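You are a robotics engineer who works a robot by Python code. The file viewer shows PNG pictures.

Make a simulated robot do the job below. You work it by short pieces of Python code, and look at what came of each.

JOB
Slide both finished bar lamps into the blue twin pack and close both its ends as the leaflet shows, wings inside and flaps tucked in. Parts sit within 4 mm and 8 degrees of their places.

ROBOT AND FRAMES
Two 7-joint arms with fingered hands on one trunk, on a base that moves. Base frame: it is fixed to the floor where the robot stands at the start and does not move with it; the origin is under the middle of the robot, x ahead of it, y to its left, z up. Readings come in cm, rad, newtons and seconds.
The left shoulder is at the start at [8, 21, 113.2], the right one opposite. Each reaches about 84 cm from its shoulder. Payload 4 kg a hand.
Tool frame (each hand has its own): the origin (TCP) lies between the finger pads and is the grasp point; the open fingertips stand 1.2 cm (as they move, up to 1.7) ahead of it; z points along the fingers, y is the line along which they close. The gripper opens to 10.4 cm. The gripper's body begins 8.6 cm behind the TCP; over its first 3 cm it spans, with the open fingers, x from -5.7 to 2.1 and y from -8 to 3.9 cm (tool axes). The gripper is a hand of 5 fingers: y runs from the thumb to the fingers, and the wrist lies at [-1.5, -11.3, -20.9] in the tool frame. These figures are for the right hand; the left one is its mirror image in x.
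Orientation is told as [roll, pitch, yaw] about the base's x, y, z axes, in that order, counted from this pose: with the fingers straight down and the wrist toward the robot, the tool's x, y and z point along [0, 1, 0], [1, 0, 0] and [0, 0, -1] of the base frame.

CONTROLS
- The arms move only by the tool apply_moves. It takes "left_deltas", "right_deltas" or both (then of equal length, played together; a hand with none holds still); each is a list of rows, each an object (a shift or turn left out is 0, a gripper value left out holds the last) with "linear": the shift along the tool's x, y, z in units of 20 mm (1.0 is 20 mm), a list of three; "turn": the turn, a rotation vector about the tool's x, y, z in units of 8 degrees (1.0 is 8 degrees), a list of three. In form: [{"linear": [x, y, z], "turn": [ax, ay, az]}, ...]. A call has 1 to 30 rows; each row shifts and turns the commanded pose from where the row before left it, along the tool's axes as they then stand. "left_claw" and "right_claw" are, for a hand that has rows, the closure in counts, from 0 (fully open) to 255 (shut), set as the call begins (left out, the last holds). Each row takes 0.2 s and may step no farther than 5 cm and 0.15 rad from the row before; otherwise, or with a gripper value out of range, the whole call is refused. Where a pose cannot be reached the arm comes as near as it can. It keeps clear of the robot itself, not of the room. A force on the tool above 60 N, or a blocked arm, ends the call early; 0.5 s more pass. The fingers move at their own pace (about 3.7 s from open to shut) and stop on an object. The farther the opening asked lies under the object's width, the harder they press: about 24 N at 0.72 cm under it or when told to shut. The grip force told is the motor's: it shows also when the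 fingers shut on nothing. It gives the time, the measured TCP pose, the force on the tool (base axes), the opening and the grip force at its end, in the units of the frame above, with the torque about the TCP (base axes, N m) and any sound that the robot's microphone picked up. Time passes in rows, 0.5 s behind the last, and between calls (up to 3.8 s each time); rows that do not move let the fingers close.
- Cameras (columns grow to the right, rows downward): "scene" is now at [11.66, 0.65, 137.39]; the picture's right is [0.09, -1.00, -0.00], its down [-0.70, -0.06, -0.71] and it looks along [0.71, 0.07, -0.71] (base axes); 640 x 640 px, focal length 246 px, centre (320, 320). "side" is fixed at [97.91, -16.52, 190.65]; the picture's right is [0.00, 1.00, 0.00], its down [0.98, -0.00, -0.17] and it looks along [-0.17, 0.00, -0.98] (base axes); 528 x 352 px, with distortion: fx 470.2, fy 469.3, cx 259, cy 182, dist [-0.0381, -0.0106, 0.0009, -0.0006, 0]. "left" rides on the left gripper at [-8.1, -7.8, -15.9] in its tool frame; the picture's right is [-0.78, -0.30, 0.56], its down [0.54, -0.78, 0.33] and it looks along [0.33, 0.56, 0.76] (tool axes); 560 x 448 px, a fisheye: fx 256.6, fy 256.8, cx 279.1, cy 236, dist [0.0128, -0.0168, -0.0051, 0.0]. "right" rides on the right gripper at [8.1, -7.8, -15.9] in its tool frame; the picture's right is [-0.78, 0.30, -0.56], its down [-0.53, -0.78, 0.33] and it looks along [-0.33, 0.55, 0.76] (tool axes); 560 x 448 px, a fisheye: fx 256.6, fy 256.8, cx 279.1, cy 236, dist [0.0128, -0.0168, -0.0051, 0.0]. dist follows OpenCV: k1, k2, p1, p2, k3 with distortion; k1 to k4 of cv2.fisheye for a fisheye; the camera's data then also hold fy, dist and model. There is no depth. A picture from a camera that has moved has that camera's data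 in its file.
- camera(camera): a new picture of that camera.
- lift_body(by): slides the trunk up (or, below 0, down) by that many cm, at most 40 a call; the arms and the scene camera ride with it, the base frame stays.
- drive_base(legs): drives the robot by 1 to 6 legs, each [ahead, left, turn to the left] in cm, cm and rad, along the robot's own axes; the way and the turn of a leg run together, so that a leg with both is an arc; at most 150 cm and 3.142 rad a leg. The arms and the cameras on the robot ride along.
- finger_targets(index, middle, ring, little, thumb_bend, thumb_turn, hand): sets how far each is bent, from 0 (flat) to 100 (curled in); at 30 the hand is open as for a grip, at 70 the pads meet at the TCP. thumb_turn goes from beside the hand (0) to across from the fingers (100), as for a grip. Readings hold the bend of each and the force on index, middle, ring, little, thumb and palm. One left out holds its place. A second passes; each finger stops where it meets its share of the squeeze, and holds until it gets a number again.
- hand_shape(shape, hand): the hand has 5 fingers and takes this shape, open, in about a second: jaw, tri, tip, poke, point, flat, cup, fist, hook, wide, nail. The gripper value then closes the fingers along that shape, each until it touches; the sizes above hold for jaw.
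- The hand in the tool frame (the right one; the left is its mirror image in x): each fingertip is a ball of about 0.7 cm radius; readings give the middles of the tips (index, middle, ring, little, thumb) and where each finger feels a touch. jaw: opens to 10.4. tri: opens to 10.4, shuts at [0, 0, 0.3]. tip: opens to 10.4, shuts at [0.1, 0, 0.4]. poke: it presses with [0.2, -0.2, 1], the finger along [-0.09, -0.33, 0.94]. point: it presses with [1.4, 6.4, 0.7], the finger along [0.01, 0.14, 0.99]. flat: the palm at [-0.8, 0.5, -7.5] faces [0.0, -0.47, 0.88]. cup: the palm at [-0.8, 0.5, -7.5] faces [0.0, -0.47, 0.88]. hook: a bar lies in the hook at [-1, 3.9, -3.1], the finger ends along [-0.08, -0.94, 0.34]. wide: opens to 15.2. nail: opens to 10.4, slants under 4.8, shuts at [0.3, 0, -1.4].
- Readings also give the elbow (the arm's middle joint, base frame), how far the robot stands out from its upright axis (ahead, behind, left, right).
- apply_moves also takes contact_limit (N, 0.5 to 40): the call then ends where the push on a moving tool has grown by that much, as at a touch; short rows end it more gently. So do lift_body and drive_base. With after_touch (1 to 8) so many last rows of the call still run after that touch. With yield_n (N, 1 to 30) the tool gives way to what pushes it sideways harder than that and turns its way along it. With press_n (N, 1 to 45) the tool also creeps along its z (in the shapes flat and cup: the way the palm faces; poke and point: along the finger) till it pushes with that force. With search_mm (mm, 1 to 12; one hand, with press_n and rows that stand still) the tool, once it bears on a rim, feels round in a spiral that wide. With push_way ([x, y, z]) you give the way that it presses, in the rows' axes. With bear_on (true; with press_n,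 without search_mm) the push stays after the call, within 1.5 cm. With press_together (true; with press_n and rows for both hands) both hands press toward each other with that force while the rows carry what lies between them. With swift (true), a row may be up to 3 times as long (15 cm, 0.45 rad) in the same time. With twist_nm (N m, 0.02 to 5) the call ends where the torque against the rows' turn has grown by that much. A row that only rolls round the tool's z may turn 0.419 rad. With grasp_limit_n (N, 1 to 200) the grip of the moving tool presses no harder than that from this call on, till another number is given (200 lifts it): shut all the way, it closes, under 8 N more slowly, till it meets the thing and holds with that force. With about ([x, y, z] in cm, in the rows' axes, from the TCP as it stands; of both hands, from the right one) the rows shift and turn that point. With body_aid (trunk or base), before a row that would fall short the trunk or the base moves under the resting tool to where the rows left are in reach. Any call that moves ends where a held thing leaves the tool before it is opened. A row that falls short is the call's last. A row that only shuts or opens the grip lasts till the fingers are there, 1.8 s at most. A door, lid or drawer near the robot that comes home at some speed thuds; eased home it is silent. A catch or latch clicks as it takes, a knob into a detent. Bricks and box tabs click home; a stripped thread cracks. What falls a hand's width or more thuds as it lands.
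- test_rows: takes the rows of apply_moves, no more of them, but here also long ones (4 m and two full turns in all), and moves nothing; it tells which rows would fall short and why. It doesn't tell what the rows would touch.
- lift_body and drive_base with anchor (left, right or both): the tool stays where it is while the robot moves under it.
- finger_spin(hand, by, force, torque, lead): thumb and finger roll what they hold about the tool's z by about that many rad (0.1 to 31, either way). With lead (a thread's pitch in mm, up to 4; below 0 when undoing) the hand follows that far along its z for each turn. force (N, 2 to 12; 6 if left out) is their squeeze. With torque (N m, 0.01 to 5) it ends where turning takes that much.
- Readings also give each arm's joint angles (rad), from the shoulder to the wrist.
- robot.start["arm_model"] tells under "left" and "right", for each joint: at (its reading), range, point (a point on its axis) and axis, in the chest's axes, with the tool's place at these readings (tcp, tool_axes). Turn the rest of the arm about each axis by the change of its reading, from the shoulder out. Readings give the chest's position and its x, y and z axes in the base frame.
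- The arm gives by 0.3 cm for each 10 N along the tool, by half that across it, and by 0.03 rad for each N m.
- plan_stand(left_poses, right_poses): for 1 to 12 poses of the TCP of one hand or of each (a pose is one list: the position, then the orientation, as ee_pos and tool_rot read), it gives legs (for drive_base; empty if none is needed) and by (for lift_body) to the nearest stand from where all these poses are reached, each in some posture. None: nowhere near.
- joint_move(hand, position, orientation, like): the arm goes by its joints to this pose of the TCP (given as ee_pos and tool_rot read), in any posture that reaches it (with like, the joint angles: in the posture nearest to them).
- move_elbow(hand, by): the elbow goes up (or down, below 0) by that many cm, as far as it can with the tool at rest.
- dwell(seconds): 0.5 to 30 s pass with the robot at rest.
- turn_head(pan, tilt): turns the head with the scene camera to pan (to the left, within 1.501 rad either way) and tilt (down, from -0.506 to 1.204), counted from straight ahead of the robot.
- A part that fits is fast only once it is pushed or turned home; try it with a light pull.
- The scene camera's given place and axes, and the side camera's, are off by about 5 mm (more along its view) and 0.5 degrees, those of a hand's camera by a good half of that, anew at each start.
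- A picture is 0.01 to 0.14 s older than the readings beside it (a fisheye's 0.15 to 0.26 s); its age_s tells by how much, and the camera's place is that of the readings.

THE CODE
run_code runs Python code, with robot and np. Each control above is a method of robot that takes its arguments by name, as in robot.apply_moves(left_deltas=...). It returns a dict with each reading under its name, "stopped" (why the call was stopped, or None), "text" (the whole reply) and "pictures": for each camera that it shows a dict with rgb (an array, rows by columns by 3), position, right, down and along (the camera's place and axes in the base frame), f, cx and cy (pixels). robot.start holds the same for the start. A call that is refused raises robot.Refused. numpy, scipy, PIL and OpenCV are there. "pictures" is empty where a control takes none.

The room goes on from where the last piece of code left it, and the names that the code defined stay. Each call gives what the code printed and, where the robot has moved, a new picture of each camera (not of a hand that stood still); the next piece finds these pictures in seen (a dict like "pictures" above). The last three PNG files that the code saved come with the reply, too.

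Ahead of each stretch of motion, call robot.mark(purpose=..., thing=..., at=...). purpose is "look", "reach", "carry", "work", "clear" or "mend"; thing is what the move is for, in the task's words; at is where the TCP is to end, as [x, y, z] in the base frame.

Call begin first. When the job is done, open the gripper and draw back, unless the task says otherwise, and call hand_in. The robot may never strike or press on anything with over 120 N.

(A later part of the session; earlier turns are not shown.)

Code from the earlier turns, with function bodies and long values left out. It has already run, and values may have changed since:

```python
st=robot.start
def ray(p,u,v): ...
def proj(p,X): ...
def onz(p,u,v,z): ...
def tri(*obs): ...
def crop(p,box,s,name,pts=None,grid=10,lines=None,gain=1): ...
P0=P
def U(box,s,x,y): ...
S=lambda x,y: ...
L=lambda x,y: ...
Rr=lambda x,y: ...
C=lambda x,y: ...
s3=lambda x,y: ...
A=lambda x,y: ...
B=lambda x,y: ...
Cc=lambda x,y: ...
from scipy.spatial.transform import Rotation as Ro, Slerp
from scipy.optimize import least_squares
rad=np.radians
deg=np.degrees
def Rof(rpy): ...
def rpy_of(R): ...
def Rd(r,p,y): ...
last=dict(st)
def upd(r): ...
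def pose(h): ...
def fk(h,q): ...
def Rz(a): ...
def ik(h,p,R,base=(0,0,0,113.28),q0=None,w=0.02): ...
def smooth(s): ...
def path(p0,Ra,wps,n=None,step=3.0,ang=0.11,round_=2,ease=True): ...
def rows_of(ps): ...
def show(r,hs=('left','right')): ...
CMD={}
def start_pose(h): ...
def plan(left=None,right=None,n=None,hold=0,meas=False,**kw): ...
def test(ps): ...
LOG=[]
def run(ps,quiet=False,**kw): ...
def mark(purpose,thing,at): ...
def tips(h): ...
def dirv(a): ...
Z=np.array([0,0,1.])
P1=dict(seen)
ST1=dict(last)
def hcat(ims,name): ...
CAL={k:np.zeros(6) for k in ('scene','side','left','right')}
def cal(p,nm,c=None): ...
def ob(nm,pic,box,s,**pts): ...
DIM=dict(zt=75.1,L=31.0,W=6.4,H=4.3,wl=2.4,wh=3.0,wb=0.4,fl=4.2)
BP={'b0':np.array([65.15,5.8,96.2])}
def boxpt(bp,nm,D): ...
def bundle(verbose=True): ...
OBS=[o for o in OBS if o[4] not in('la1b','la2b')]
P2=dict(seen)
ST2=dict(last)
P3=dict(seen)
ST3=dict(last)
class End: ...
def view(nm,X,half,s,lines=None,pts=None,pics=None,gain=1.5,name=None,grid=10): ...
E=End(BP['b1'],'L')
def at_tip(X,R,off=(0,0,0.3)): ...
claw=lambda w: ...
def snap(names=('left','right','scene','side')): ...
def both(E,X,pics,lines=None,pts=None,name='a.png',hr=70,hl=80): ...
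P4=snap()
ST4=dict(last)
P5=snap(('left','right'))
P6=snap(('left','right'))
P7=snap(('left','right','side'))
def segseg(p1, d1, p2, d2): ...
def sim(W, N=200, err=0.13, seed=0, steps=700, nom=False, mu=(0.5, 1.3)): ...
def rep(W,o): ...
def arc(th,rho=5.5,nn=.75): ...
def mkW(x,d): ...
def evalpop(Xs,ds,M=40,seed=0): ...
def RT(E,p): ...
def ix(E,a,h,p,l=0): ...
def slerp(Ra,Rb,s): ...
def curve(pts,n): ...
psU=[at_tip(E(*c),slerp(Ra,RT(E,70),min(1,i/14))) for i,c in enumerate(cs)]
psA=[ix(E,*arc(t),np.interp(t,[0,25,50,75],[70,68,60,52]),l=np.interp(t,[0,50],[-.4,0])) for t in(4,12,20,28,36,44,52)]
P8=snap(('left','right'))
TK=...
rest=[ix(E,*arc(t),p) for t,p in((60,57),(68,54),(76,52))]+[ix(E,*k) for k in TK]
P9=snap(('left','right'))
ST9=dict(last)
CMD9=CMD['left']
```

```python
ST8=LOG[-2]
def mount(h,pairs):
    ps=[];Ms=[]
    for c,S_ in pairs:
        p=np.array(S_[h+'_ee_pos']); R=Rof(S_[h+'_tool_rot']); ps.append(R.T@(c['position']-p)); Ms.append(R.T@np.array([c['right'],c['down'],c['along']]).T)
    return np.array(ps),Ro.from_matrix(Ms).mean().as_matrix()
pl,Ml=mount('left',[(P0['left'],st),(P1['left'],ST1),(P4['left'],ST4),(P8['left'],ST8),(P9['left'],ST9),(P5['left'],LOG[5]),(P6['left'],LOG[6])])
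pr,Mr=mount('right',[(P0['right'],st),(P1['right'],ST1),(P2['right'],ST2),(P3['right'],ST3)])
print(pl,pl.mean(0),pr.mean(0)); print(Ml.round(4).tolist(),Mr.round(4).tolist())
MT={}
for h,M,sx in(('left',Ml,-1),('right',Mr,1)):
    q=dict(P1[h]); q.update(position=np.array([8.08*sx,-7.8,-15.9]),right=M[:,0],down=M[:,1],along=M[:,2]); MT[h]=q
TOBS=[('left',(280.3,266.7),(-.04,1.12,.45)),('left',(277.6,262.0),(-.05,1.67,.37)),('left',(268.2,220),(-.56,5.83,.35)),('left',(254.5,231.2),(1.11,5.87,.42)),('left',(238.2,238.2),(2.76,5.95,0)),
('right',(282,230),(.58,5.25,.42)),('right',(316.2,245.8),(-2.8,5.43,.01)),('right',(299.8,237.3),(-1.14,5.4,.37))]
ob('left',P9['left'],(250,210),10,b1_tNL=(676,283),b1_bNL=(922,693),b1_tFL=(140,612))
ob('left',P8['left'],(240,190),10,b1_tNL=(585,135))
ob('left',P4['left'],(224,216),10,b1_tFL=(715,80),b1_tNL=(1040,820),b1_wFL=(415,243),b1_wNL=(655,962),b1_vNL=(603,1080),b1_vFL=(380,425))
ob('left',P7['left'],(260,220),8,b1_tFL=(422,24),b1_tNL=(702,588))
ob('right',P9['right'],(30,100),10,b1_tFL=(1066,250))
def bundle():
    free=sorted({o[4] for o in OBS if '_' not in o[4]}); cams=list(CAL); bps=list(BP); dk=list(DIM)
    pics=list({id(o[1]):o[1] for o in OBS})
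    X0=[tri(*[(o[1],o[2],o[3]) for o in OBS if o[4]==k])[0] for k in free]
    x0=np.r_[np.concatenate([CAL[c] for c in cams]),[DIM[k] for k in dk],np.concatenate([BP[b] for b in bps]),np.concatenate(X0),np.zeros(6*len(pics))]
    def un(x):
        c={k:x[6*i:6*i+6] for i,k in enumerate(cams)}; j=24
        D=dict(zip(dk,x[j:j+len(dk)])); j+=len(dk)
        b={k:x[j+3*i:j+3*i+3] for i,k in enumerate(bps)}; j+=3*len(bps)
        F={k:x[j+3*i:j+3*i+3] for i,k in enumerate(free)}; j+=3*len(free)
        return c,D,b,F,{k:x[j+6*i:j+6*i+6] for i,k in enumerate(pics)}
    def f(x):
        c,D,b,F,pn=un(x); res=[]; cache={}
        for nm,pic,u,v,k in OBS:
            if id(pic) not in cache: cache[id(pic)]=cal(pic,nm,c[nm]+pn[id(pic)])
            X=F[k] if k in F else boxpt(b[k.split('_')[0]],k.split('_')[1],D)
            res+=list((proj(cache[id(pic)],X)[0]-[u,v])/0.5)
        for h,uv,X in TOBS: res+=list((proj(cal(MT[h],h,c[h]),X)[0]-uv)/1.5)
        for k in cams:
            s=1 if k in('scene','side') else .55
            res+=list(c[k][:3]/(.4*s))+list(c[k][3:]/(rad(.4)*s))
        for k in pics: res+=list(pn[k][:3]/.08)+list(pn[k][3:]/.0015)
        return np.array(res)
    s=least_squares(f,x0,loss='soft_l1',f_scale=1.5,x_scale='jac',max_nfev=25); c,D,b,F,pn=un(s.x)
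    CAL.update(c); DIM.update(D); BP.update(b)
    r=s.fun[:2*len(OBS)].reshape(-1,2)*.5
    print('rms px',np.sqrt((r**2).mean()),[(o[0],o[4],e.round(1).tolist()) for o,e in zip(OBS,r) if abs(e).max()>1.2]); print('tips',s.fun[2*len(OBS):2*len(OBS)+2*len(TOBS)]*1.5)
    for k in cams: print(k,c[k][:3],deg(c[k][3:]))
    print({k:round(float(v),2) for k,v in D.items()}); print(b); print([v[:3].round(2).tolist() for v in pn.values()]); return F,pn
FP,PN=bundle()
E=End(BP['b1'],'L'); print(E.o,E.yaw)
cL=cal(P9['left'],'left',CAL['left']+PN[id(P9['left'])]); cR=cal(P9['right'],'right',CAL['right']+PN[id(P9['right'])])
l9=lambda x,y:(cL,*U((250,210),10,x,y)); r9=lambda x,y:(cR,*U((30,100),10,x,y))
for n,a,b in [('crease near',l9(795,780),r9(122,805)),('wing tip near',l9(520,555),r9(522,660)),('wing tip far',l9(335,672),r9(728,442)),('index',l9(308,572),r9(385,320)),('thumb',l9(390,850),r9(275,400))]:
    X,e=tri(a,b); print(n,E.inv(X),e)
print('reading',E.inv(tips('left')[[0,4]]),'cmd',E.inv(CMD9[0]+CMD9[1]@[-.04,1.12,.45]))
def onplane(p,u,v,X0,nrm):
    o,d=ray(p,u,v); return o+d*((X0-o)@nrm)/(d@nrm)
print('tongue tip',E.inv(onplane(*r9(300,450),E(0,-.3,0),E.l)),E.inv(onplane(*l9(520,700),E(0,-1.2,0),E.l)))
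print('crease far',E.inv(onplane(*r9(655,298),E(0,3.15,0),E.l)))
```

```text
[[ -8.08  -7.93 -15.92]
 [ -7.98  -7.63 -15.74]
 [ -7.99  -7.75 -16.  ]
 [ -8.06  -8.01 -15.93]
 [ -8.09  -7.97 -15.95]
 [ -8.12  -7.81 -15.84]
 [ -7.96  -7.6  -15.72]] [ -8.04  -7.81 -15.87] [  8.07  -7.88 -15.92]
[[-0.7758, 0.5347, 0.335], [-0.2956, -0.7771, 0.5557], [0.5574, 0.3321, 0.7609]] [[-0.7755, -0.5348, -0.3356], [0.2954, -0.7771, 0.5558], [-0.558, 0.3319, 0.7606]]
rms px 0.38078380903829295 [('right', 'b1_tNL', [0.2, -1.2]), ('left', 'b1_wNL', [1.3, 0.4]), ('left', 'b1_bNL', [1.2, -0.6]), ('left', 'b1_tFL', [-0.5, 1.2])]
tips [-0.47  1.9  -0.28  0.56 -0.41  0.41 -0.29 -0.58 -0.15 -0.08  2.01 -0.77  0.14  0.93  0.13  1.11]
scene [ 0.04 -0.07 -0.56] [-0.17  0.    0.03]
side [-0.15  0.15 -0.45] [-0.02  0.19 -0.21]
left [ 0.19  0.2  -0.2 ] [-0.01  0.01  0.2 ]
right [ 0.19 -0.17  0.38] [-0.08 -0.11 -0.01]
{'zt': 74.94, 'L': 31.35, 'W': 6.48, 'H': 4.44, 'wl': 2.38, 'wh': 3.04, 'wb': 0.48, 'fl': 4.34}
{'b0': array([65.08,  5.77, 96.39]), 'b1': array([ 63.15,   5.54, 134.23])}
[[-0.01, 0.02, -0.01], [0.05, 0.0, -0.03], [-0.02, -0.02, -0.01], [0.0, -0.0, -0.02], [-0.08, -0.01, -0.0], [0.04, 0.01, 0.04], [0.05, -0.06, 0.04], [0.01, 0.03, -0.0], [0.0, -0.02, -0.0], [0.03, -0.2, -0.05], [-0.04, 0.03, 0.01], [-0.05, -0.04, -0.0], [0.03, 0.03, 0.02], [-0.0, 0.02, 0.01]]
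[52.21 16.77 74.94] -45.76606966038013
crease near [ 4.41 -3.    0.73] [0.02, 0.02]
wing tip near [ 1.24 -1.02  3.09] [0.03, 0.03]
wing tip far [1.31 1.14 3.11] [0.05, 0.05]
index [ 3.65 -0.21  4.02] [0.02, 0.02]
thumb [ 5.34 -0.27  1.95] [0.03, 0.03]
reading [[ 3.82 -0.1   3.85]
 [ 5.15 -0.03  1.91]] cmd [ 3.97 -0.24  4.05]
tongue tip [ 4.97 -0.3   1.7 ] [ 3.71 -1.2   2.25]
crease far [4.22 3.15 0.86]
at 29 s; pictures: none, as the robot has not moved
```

```python
def sim(W,N=200,err=0.13,seed=0,steps=500,mu=(0.3,1.3),r2=(52,68)):
    g=np.random.default_rng(seed); u=lambda a,b:g.uniform(a,b,N)
    a0=u(0.1,.28); H=u(4.38,4.48); L1=H-.07-u(.25,.33); L2=u(1.6,1.72); O=a0+.07j
    off=(g.normal(0,err,N)+1j*g.normal(0,err,N)); muf=u(*mu); muc=u(.3,.8); ty=u(1.0,1.6); ya=rad(50); k=ty/ya
    W=np.array(W,float); W=W[:,:,None]*np.ones(N) if W.ndim==2 else W
    q=np.zeros((2,N)); q[1]=rad(u(*r2)); v=np.zeros((2,N)); rest=q.copy(); br=np.zeros((6,N)); I=np.array([[9000.],[900.]]); kc=25.
    cr=lambda a,b:(np.conj(a)*b).imag
    out=[]; fmax=np.zeros(N); prev=None
    for i in range(len(W)-1):
        for j in range(steps):
            w=W[i]+(W[i+1]-W[i])*min(1,(j+1)/(steps*.85))
            pi=w[0]+1j*w[1]+off; pt=pi+w[3]*np.exp(-1j*rad(w[2])); pit=rad(w[2])
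            if prev is None: prev=(pi,pt,pit)
            bodies=[(pi,3*np.exp(1j*(rad(110)-pit)),.7,pi-prev[0],muf),(pt,3*np.exp(1j*(rad(65)-pit)),.8,pt-prev[1],muf),(-.075+1j*(H-.075),-5+0j*H,.075,0*pi,muc)]
            om=-(pit-prev[2]); prev=(pi,pt,pit)
            d1=L1*np.exp(1j*q[0]); C=O+d1; d2=(L2-.05)*np.exp(1j*q[1])
            th=np.array([q[0],q[1]-q[0]]); rest=np.clip(rest,th-ya,th+ya); tq=-k*(th-rest)
            Q=np.array([tq[0]-tq[1]+200*np.maximum(0,-q[0]),tq[1]]); ss=None; fs=[]
            for bi,(p,d,R,vp,m) in enumerate(bodies):
                for li,(p0,dd) in enumerate(((O,d1),(C,d2))):
                    x,y,s=segseg(p0,dd,p,d); n=x-y; ds=np.abs(n)+1e-9; n=n/ds; pen=np.maximum(R+.075-ds,0); fn=kc*pen*(4 if bi==2 else 1)
                    cp=x-n*.075; vl=1j*v[0]*(cp-O) if li==0 else 1j*v[0]*d1+1j*v[1]*(cp-C)
                    vb=vp+(1j*om*(cp-p) if bi<2 else 0); tt=1j*n; vt=((vl-vb)*np.conj(tt)).real
                    b=br[2*bi+li]=np.clip(br[2*bi+li]-kc*vt,-m*fn,m*fn); F=fn*n+b*tt
                    if li==0: Q[0]+=cr(cp-O,F)
                    else: Q[0]+=cr(d1,F); Q[1]+=cr(cp-C,F)
                    if bi==0 and li==1: ss=s*L2
                    fs.append(fn)
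            v=(v+Q/I)*np.array([[.985],[.95]]); q=q+v; fmax=np.maximum(fmax,np.max(fs[:4],0))
        tip=O+L1*np.exp(1j*q[0])+L2*np.exp(1j*q[1])
        out.append(dict(t1=deg(q[0]),phi=deg(q[1]),r2=deg(rest[1]),ta=tip.real,th=tip.imag-(H-.225),s=ss,fi=fs[0]+fs[1],ft=fs[2]+fs[3],fe=fs[4]+fs[5],fmax=fmax.copy()))
    return out
def IT(i,t):
    v=np.array(t)-i; return (i[0],i[1],deg(np.arctan2(-v[1],v[0])),np.linalg.norm(v))
W=[IT((.7,2.7),(3.1,-1.05)),IT((.75,2.9),(2.3,.7)),IT((1.0,5.3),(3.0,1.6)),IT((1.0,6.5),(2.35,2.55)),IT((1.3,5.4),(2.3,2.7)),IT((1.15,4.5),(2.4,2.7)),IT((.6,4.7),(1.85,2.9)),IT((.3,5.15),(1.55,3.35)),IT((-.2,5.3),(1.05,3.5))]
rep(W,sim(W))
```

```text
[ 0.75  2.9  54.83  2.69] t1=34.92/40.43/46.08 phi=90.65/99.09/107.74 r2=52.53/58.41/67.27 ta=2.61/3.03/3.46 th=-0.17/0.13/0.43 s=1.61/1.66/1.71 fi=0.00/0.00/0.00 ft=0.00/0.11/0.79 fe=0.00/0.00/0.00
[ 1.    5.3  61.61  4.21] t1=40.98/44.57/48.38 phi=95.95/102.99/111.77 r2=52.53/58.41/67.27 ta=2.37/2.71/3.04 th=0.13/0.32/0.49 s=1.61/1.66/1.71 fi=0.00/0.00/0.00 ft=0.29/0.39/0.49 fe=0.00/0.00/0.00
[ 1.    6.5  71.13  4.17] t1=61.13/64.63/68.13 phi=115.65/123.37/132.52 r2=52.53/58.41/67.27 ta=0.67/1.03/1.33 th=0.76/0.91/1.04 s=1.61/1.66/1.71 fi=0.00/0.00/0.00 ft=0.23/0.42/0.62 fe=0.00/0.00/0.00
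[ 1.3   5.4  69.68  2.88] t1=63.49/67.17/75.77 phi=128.42/134.92/142.07 r2=52.53/58.41/67.27 ta=-0.08/0.59/0.86 th=0.58/0.80/1.02 s=0.80/1.53/1.67 fi=0.00/0.15/0.48 ft=0.00/0.26/0.42 fe=0.00/0.00/0.00
[ 1.15  4.5  55.22  2.19] t1=60.81/64.35/68.26 phi=163.40/176.18/192.23 r2=54.50/63.88/78.01 ta=0.07/0.33/0.53 th=-0.76/-0.35/0.04 s=0.63/0.93/1.03 fi=1.02/1.40/1.89 ft=0.00/1.55/2.59 fe=0.00/0.00/0.00
[ 0.6   4.7  55.22  2.19] t1=70.57/74.66/78.03 phi=168.70/179.22/195.27 r2=54.86/63.90/78.05 ta=-0.61/-0.35/-0.10 th=-0.64/-0.19/0.03 s=0.60/0.75/0.88 fi=0.00/1.56/2.06 ft=0.32/1.70/3.17 fe=0.00/0.00/0.75
[ 0.3   5.15 55.22  2.19] t1=78.72/82.13/85.36 phi=171.75/175.90/177.63 r2=54.86/63.90/78.05 ta=-1.09/-0.88/-0.63 th=0.01/0.01/0.05 s=0.52/0.58/0.68 fi=0.00/0.00/0.11 ft=0.24/0.44/0.75 fe=0.00/0.48/0.72
[-0.2   5.3  55.22  2.19] t1=86.83/90.51/93.45 phi=174.40/177.36/178.77 r2=54.86/63.90/78.05 ta=-1.70/-1.48/-1.12 th=0.00/0.01/0.05 s=0.39/0.45/0.54 fi=0.00/0.00/0.00 ft=0.19/0.32/0.56 fe=0.11/0.37/0.68
ok 0.95 fmax [2.66 8.11]
at 29 s; pictures: none, as the robot has not moved
```

```python
def R2(E,p,h='left',ry=5): return RT(E,p)@Ro.from_euler('y',rad(-ry if h=='left' else ry)).as_matrix()
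def jaw(E,i,t,h='left',l=0.0,ry=5):
    # pose with the middle finger's ball at i (a,h) and the thumb at t; returns pose and opening
    a,hh,p,d=IT(i,t); R=R2(E,p,h,ry); sx=1.08 if h=='left' else -1.08
    return at_tip(E(a,l,hh),R,(sx,d/2,0.3)),d-1.45
pc,Rc=start_pose('left')
tgt=pc-0.68*E.a+0.03*Z
mark('work','left flap',tgt)
r=run(plan(left=[(tgt,Rc)],n=3),contact_limit=6)
Pa=snap(('left','right'))
both(E,E(2.5,0,2),Pa,E.wire(57,61,10,108),name='b.png',hr=55,hl=65)
nx=E(5.3,-.8,2.5)
mark('mend','left wings',nx)
r=run(plan(left=[(nx,R2(E,58))],n=3),quiet=True); print(r['stopped'])
r=upd(robot.hand_shape(shape='jaw',hand='left'))
pB0,wB=jaw(E,(2.5,2.8),(4.9,-1.05))
mark('mend','left wings',pB0[0])
r=run(plan(left=[pB0],n=12),left_claw=claw(wB),contact_limit=6)
print(E.inv(tips('left')),last['left_fingertips'])
Pb=snap(('left','right'))
both(E,E(2.5,0,2),Pb,E.wire(57,61,0,60),tips('left'))
```

```text
left err [-0.03  0.2  -0.18] [-0.28 -0.04  0.24]
t 30.5 stopped: None
left pos [49.07, 19.88, 78.11] rot [ -0.3 -59.6 -45. ] F [-2.5, 1.8, 0.4] T [0.04, 0.03, 0.0] w 1.07 gf 0.0 ff [0.0, 0.0, 0.0, 0.0, 3.0, 0.0] q [-1.667, -0.876, 1.035, 1.288, 0.148, 0.892, 0.625] elb [8.69, 44.71, 94.62]
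  | left_touch: [-, -, -, -, [-0.44, -1.6, 1.23]]
  | right_touch: [[0.67, 3.14, 0.39], [-1.09, 3.07, 0.35], [-2.69, 3.09, 0.01], -, [-0.04, -3.27, 0.32]]
  | left joints allow a turn about the tool's z of: [0.698, -4.014]
  | robot x, y, heading: [0.01, 0.23, 0.003]
  | chest position: [0.31, 0.17, 113.18]
right box (25, 101, 135, 211) s 7
left box (230, 220, 360, 350) s 6
None
left err [-0.02  0.01 -0.08] [-0.18 -0.19 -0.  ]
t 35.4 stopped: None
left pos [48.63, 18.94, 75.94] rot [ -5.  -58.3 -45.8] F [-0.1, -0.8, 1.2] T [-0.04, -0.01, 0.01] w 3.21 gf 0.1 ff [0.1, 0.0, 0.1, 0.0, 0.1, 0.0] q [-1.724, -0.831, 1.082, 1.178, 0.031, 0.972, 0.737] elb [9.76, 43.84, 93.6]
  | right_touch: [[0.67, 3.21, 0.33], [-1.1, 3.1, 0.4], [-2.75, 3.12, -0.04], -, [-0.02, -3.35, 0.31]]
  | left joints allow a turn about the tool's z of: [0.349, -3.491]
  | robot x, y, heading: [0.01, 0.23, 0.003]
  | chest position: [0.35, 0.15, 113.26]
[[ 2.55 -1.65  2.79]
 [ 2.37 -0.01  2.6 ]
 [ 2.66  1.77  2.81]
 [ 3.5   3.27  3.54]
 [ 5.01 -1.13 -1.17]] [[-0.56, 2.31, 0.39], [1.09, 2.24, 0.5], [2.83, 2.27, -0.01], [4.23, 2.45, -1.23], [-0.05, -2.35, 0.33]]
right box (11, 86, 151, 226) s 6
left box (189, 190, 349, 350) s 5
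at 35 s; pictures: scene, left, side, b.png, a.png
```

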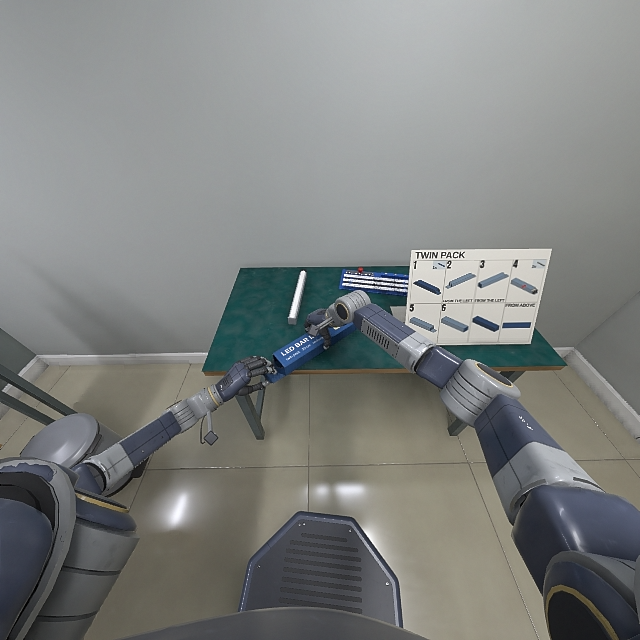

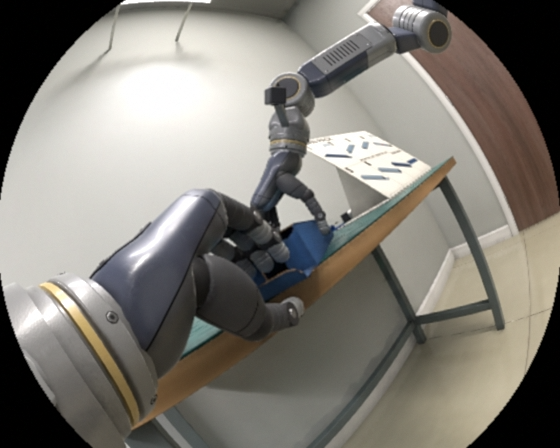

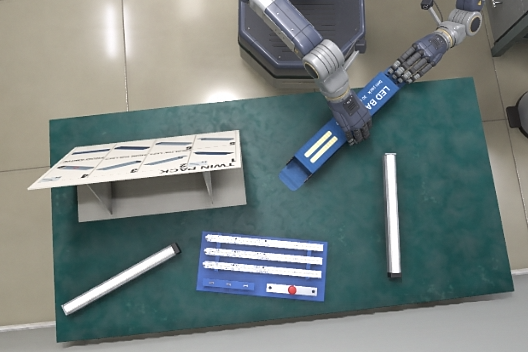

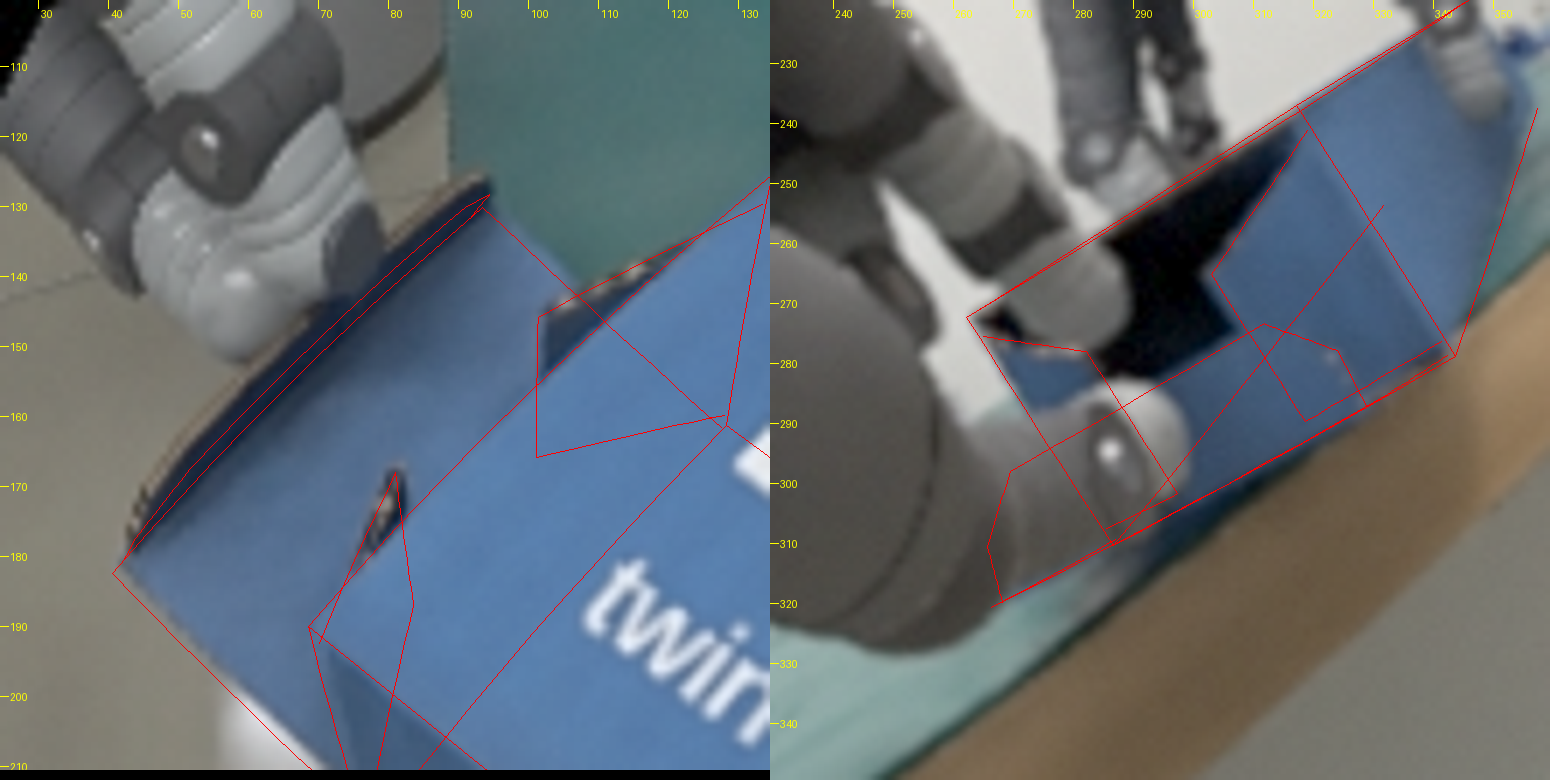

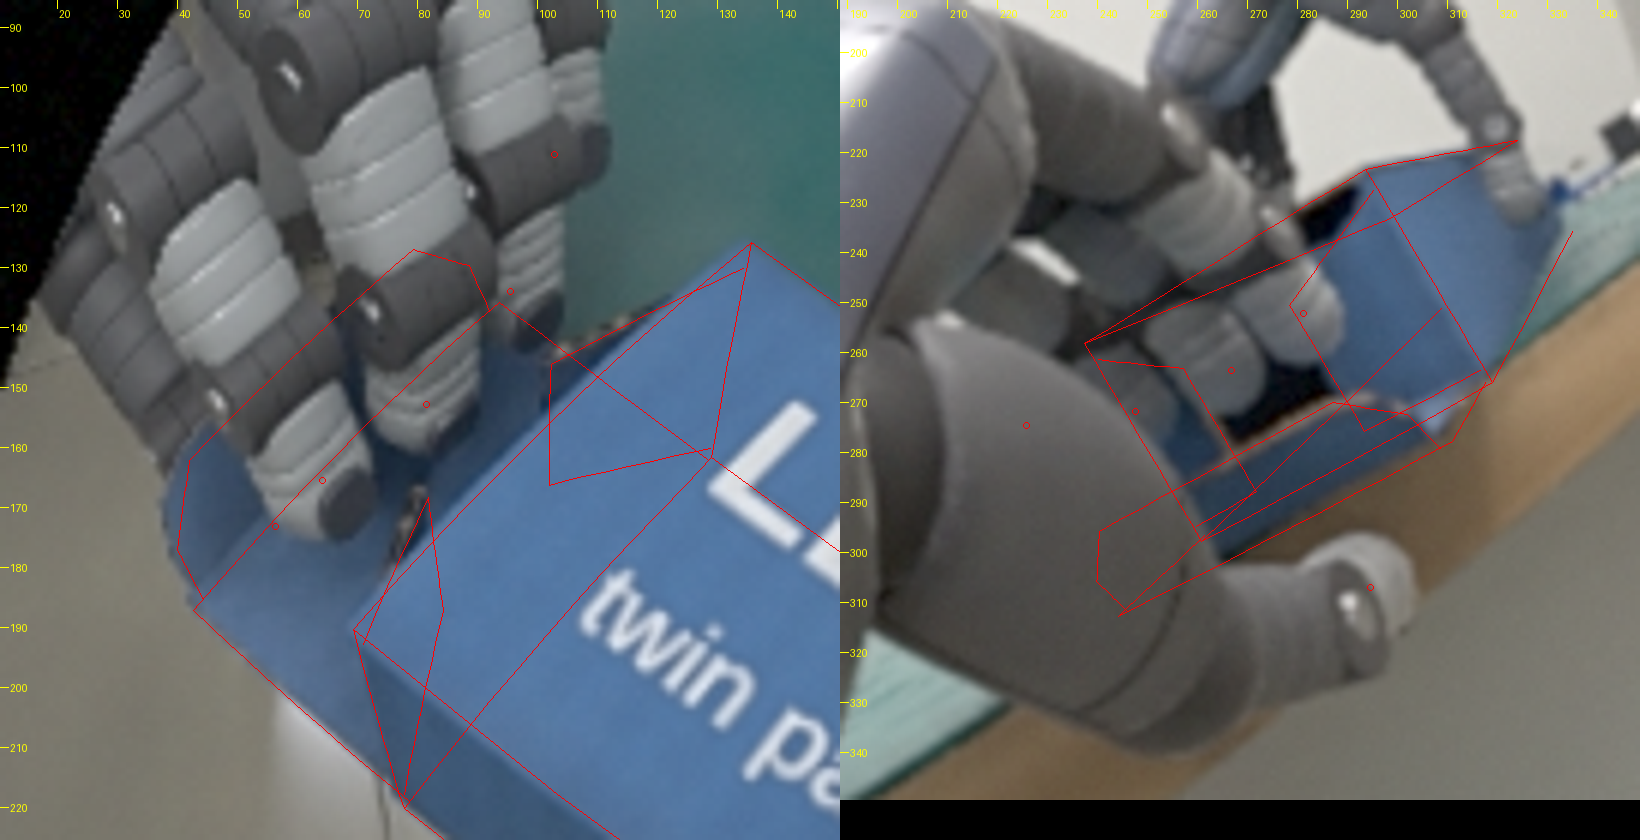

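```python
STb=dict(last)
hcat([crop(Pa['right'],(35,115,105,195),11,None,gain=1.8),crop(Pa['left'],(280,250,350,330),11,None,gain=2)],'a.png')
hcat([crop(Pb['right'],(30,135,100,215),11,None,gain=1.8),crop(Pb['left'],(255,235,325,315),11,None,gain=2)],'b.png')
crop(P3['right'],(30,120,115,205),13,'c.png',gain=1.5)
```

```text
at 35 s; pictures: a.png, b.png, c.png
```

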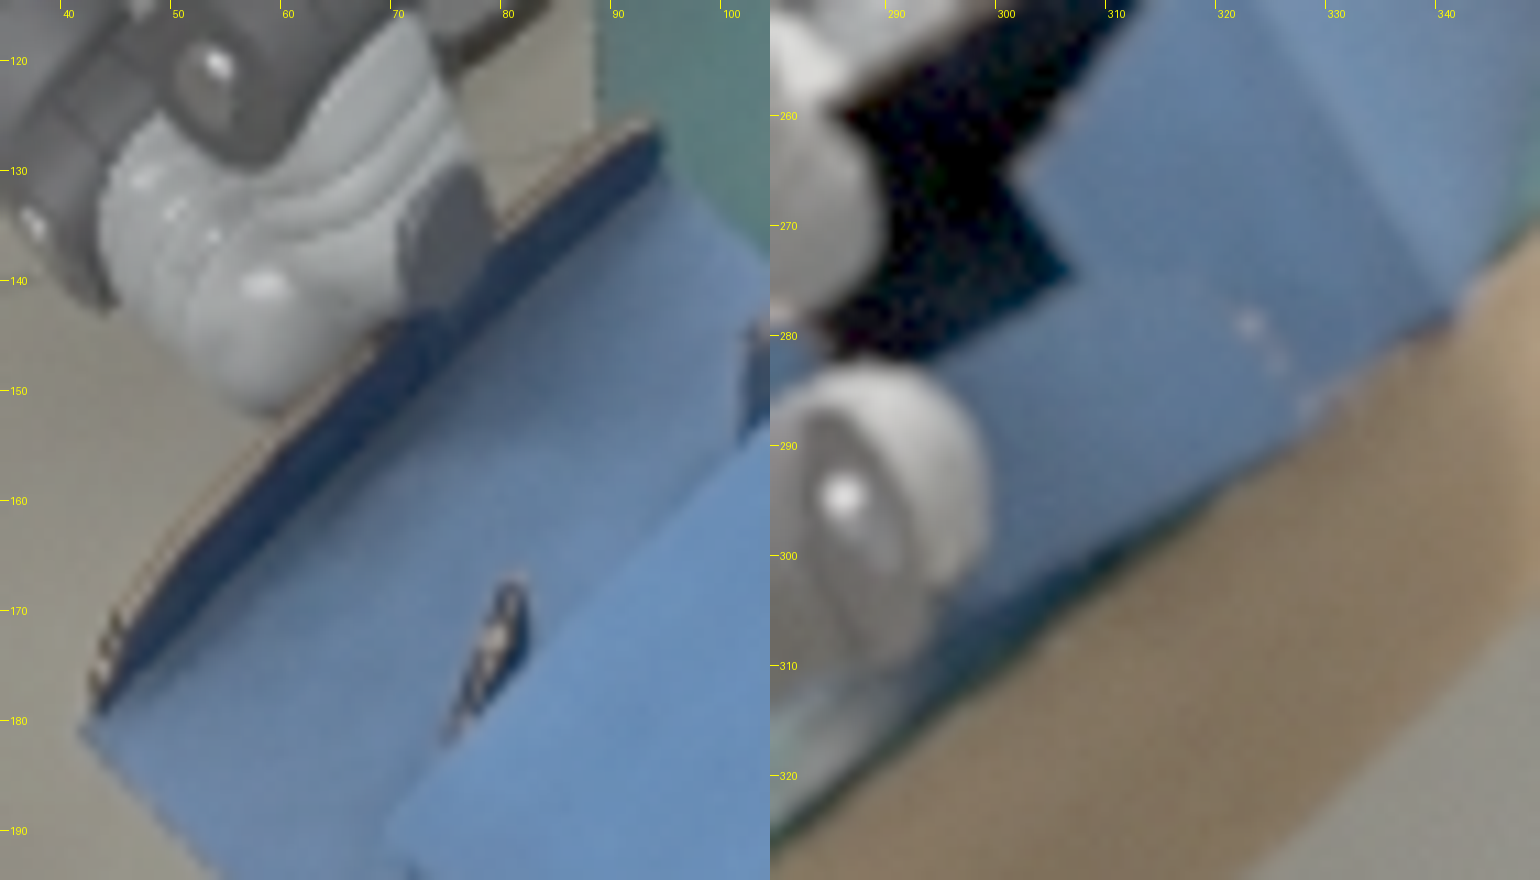

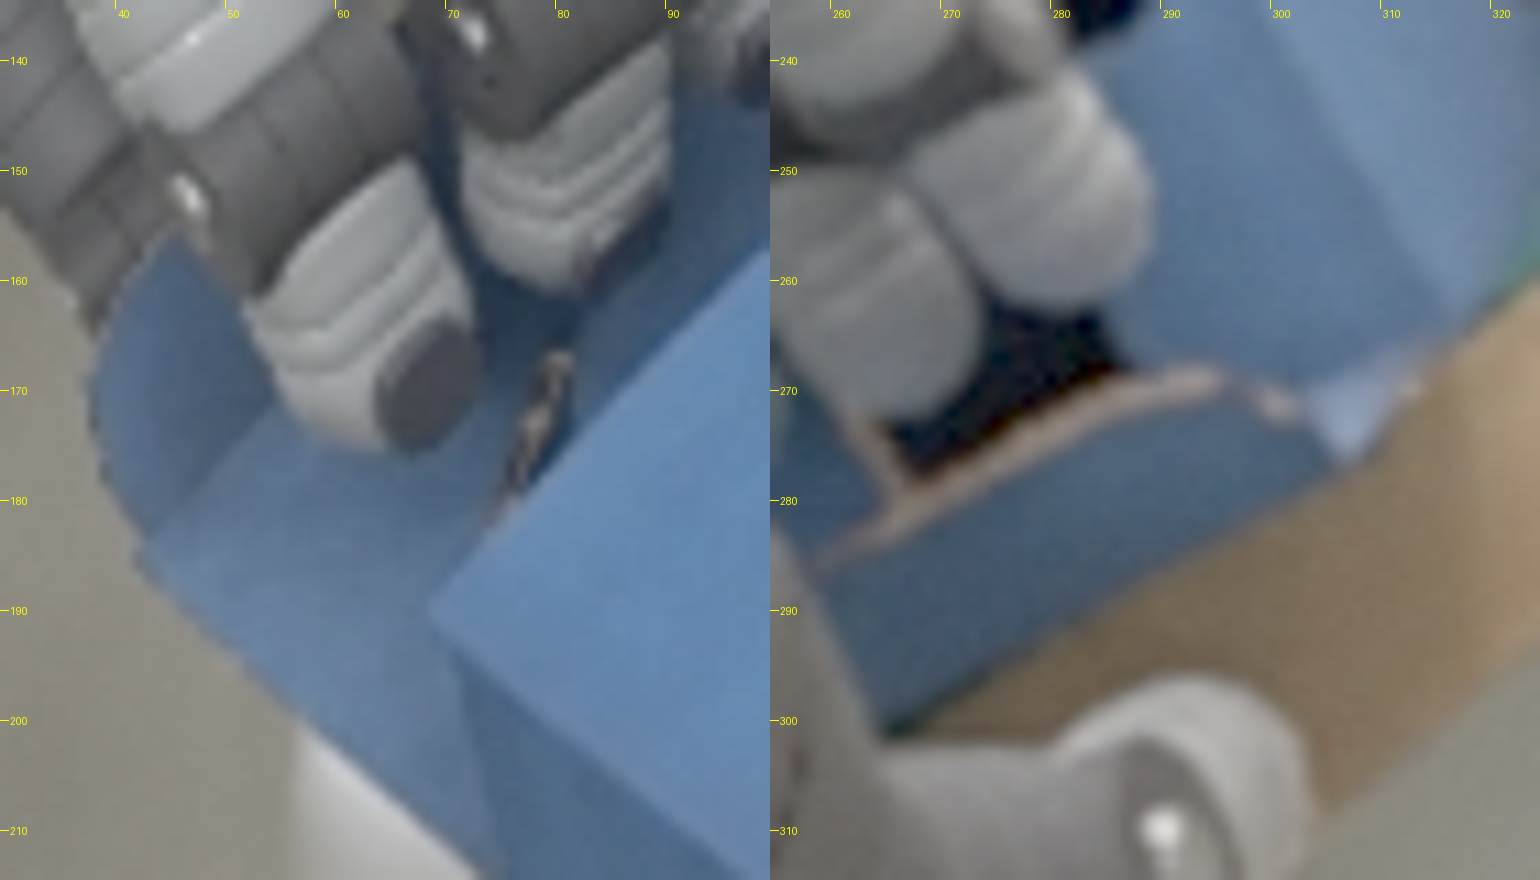

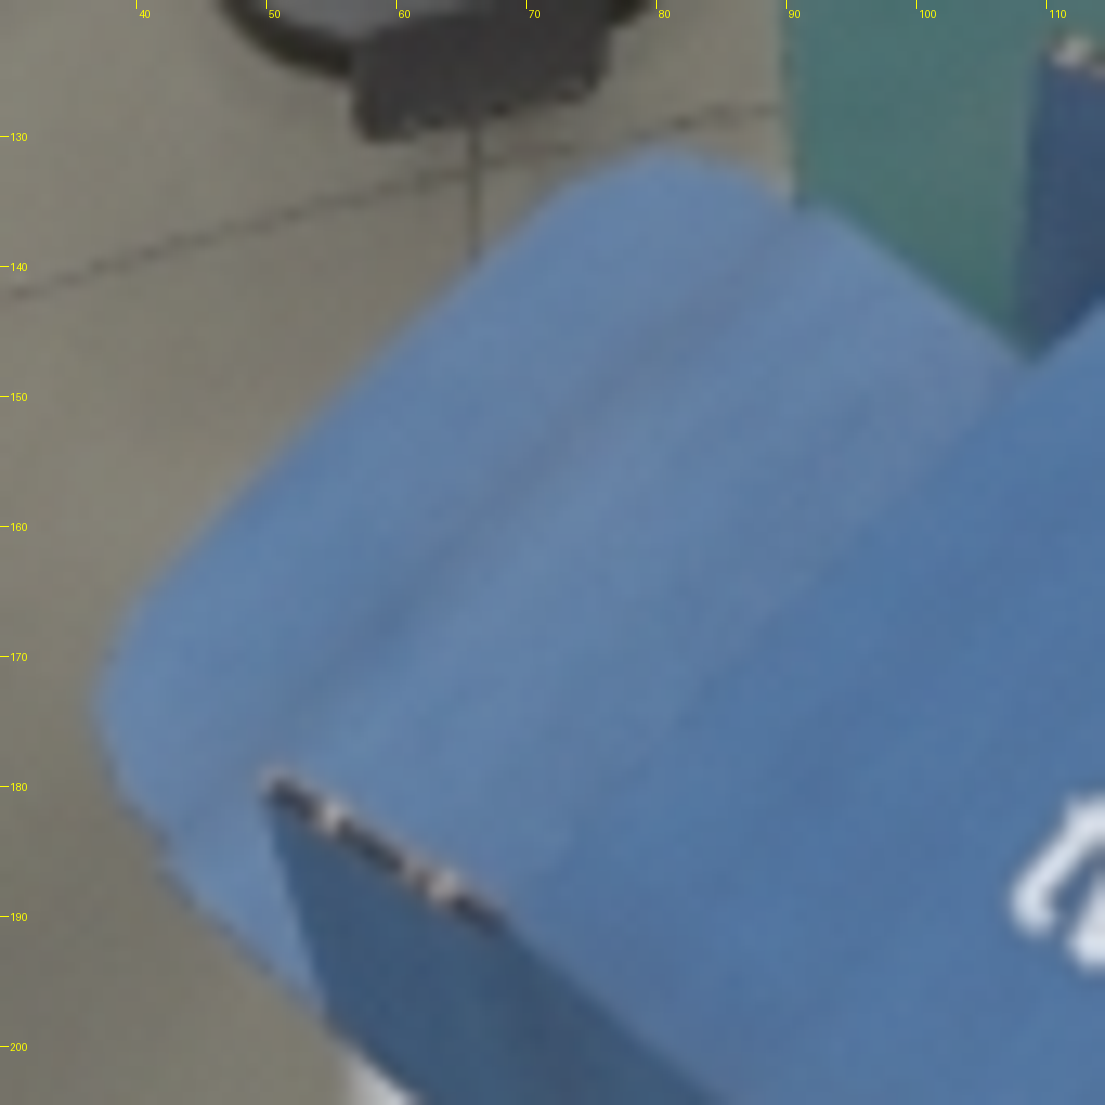

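```python
def ah(E,*obs):
    A=np.zeros((2,2)); b=np.zeros(2)
    for o_ in obs:
        o,d=ray(*o_); o=E.inv(o)[[0,2]]; d=np.array([d@E.a,d[2]]); d/=np.linalg.norm(d); M=np.eye(2)-np.outer(d,d); A+=M; b+=M@o
    return np.linalg.solve(A,b)
def reg(pic,nm,pairs,sig=.12):
    # shift the calibrated camera so that known points match
    p=cal(pic,nm)
    def f(x):
        q=dict(p); q['position']=p['position']+x
        return np.r_[np.concatenate([(proj(q,X)[0]-uv)/.5 for X,uv in pairs]),x/sig]
    x=least_squares(f,np.zeros(3)).x; q=dict(p); q['position']=p['position']+x; return q,x
Wd=DIM['W']/2; Hh=DIM['H']
aL,x=reg(Pa['left'],'left',[(E(0,-Wd,0),U((280,250),11,1462-770,322)),(E(1.24,-1.02,3.07),U((280,250),11,1005-770,178))]); print(x)
bL,x=reg(Pb['left'],'left',[(E(0,-Wd,0),U((255,235),11,1455-770,345)),(E(0,-Wd,Hh),U((189,190),5,1355-840,170))]); print(x)
ra=lambda x,y:(cR,*U((35,115),11,x,y)); la=lambda x,y:(aL,*U((280,250),11,x-770,y))
rb=lambda x,y:(cR,*U((30,135),11,x,y)); lb=lambda x,y:(bL,*U((255,235),11,x-770,y))
c=ah(E,ra(80,735),la(1312,418)); t=ah(E,ra(260,460),la(1020,315)); print('pushed',c,t,deg(np.arctan2(c[1]-.07,c[0]-.15)),deg(np.arctan2(*(t-c)[::-1])),np.linalg.norm(t-c))
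c=ah(E,rb(135,558),lb(1345,462)); t=ah(E,rb(150,250),lb(1000,450)); print('rest',c,t,deg(np.arctan2(c[1]-.07,c[0]-.15)),deg(np.arctan2(*(t-c)[::-1])),np.linalg.norm(t-c))
print('thumb',E.inv(tri(ra(272,300),la(870,485))[0]))
r3=lambda x,y:(cR,*U((30,120),13,x,y))
for k in [(350,385),(570,185),(665,145),(793,205),(825,203),(135,605),(92,700),(165,842),(158,875),(500,510)]: print(k,E.inv(onz(*r3(*k),DIM['zt']+.15)))
```

```text
[-0.06 -0.07 -0.05]
[-0.11 -0.11 -0.09]
pushed [4.29 0.76] [3.76 2.33] 9.530917331931173 108.56256730858188 1.6459386722855036
rest [4.38 0.22] [5.38 1.49] 1.9835076655258135 51.76339877377964 1.6181147652633419
thumb [ 4.97 -0.31  1.98]
(350, 385) [ 5.94 -0.11  0.15]
(570, 185) [5.92 1.95 0.15]
(665, 145) [5.62 2.61 0.15]
(793, 205) [4.49 2.85 0.15]
(825, 203) [4.32 3.01 0.15]
(135, 605) [ 5.94 -2.14  0.15]
(92, 700) [ 5.66 -2.77  0.15]
(165, 842) [ 4.45 -3.09  0.15]
(158, 875) [ 4.33 -3.26  0.15]
(500, 510) [ 4.29 -0.09  0.15]
at 35 s; pictures: none, as the robot has not moved
```

```python
pB,wB=jaw(E,(0.35,2.75),(2.75,-1.1))
mark('work','left wings',pB[0])
r=run(plan(left=[pB],n=4),contact_limit=7); print(E.inv(tips('left')))
if not r['stopped']:
    pC,wC=jaw(E,(0.55,2.95),(2.15,0.9))
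    mark('work','left flap',pC[0])
    r=run(plan(left=[pC],n=3,hold=1),left_claw=claw(wC),contact_limit=7); print(E.inv(tips('left')))
Pc=snap(('left','right'))
both(E,E(2.,0,2.5),Pc,E.wire(90,90,46,50),tips('left'))
both(E,E(2.,0,2.5),Pc,name='b.png')
```

```text
left err [-0.1  -0.02  0.04] [-0.29 -0.33  0.16]
t 36.8 stopped: None
left pos [50.05, 17.37, 76.01] rot [ -4.9 -58.5 -45.7] F [-2.4, 1.9, -0.1] T [-0.08, -0.05, 0.01] w 3.21 gf 0.0 ff [0.4, 2.4, 0.3, 0.0, 0.0, 0.1] q [-1.791, -0.808, 1.124, 1.159, 0.038, 0.939, 0.73] elb [10.93, 43.12, 93.23]
  | left_touch: [-, [1.17, 4.08, -0.01], [2.83, 2.64, 0.6], -, -]
  | right_touch: [[0.55, 3.14, 0.36], [-1.1, 3.14, 0.39], [-2.83, 3.08, -0.02], -, [-0.13, -3.32, 0.25]]
  | left joints allow a turn about the tool's z of: [0.175, -3.491]
  | robot x, y, heading: [0.01, 0.23, 0.003]
  | chest position: [0.35, 0.14, 113.26]
[[ 0.59 -1.76  2.77]
 [ 0.44 -0.15  2.72]
 [ 0.49  1.48  2.88]
 [ 1.4   3.19  3.61]
 [ 2.89 -1.21 -1.1 ]]
left err [ 0.02  0.02 -0.08] [-0.18 -0.14  0.35]
t 38.1 stopped: None
left pos [50.32, 17.25, 77.03] rot [ -5.  -52.3 -45.4] F [-2.8, 2.3, -0.5] T [-0.07, -0.03, 0.04] w 1.28 gf 9.6 ff [0.9, 2.0, 0.0, 0.0, 2.2, 0.0] q [-1.759, -0.873, 1.124, 1.297, -0.044, 0.766, 0.845] elb [10.74, 44.81, 94.76]
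  | left_touch: [[-0.55, 0.07, 0.08], [1.11, 3.38, -0.35], -, -, [-0.05, 0.04, 0.06]]
  | right_touch: [[0.62, 3.01, 0.36], [-1.25, 3.08, 0.4], [-2.7, 3.14, -0.05], -, [0.01, -3.35, 0.3]]
  | left joints allow a turn about the tool's z of: [0.349, -5.411]
  | robot x, y, heading: [0.01, 0.23, 0.003]
  | chest position: [0.34, 0.14, 113.22]
[[ 1.07 -1.54  2.66]
 [ 0.79  0.04  2.67]
 [ 0.86  1.74  2.68]
 [ 1.7   3.26  3.41]
 [ 2.06 -1.1   1.52]]
right box (14, 86, 154, 226) s 6
left box (187, 202, 347, 362) s 5
right box (14, 86, 154, 226) s 6
left box (187, 202, 347, 362) s 5
at 38 s; pictures: scene, left, side, a.png, b.png
```

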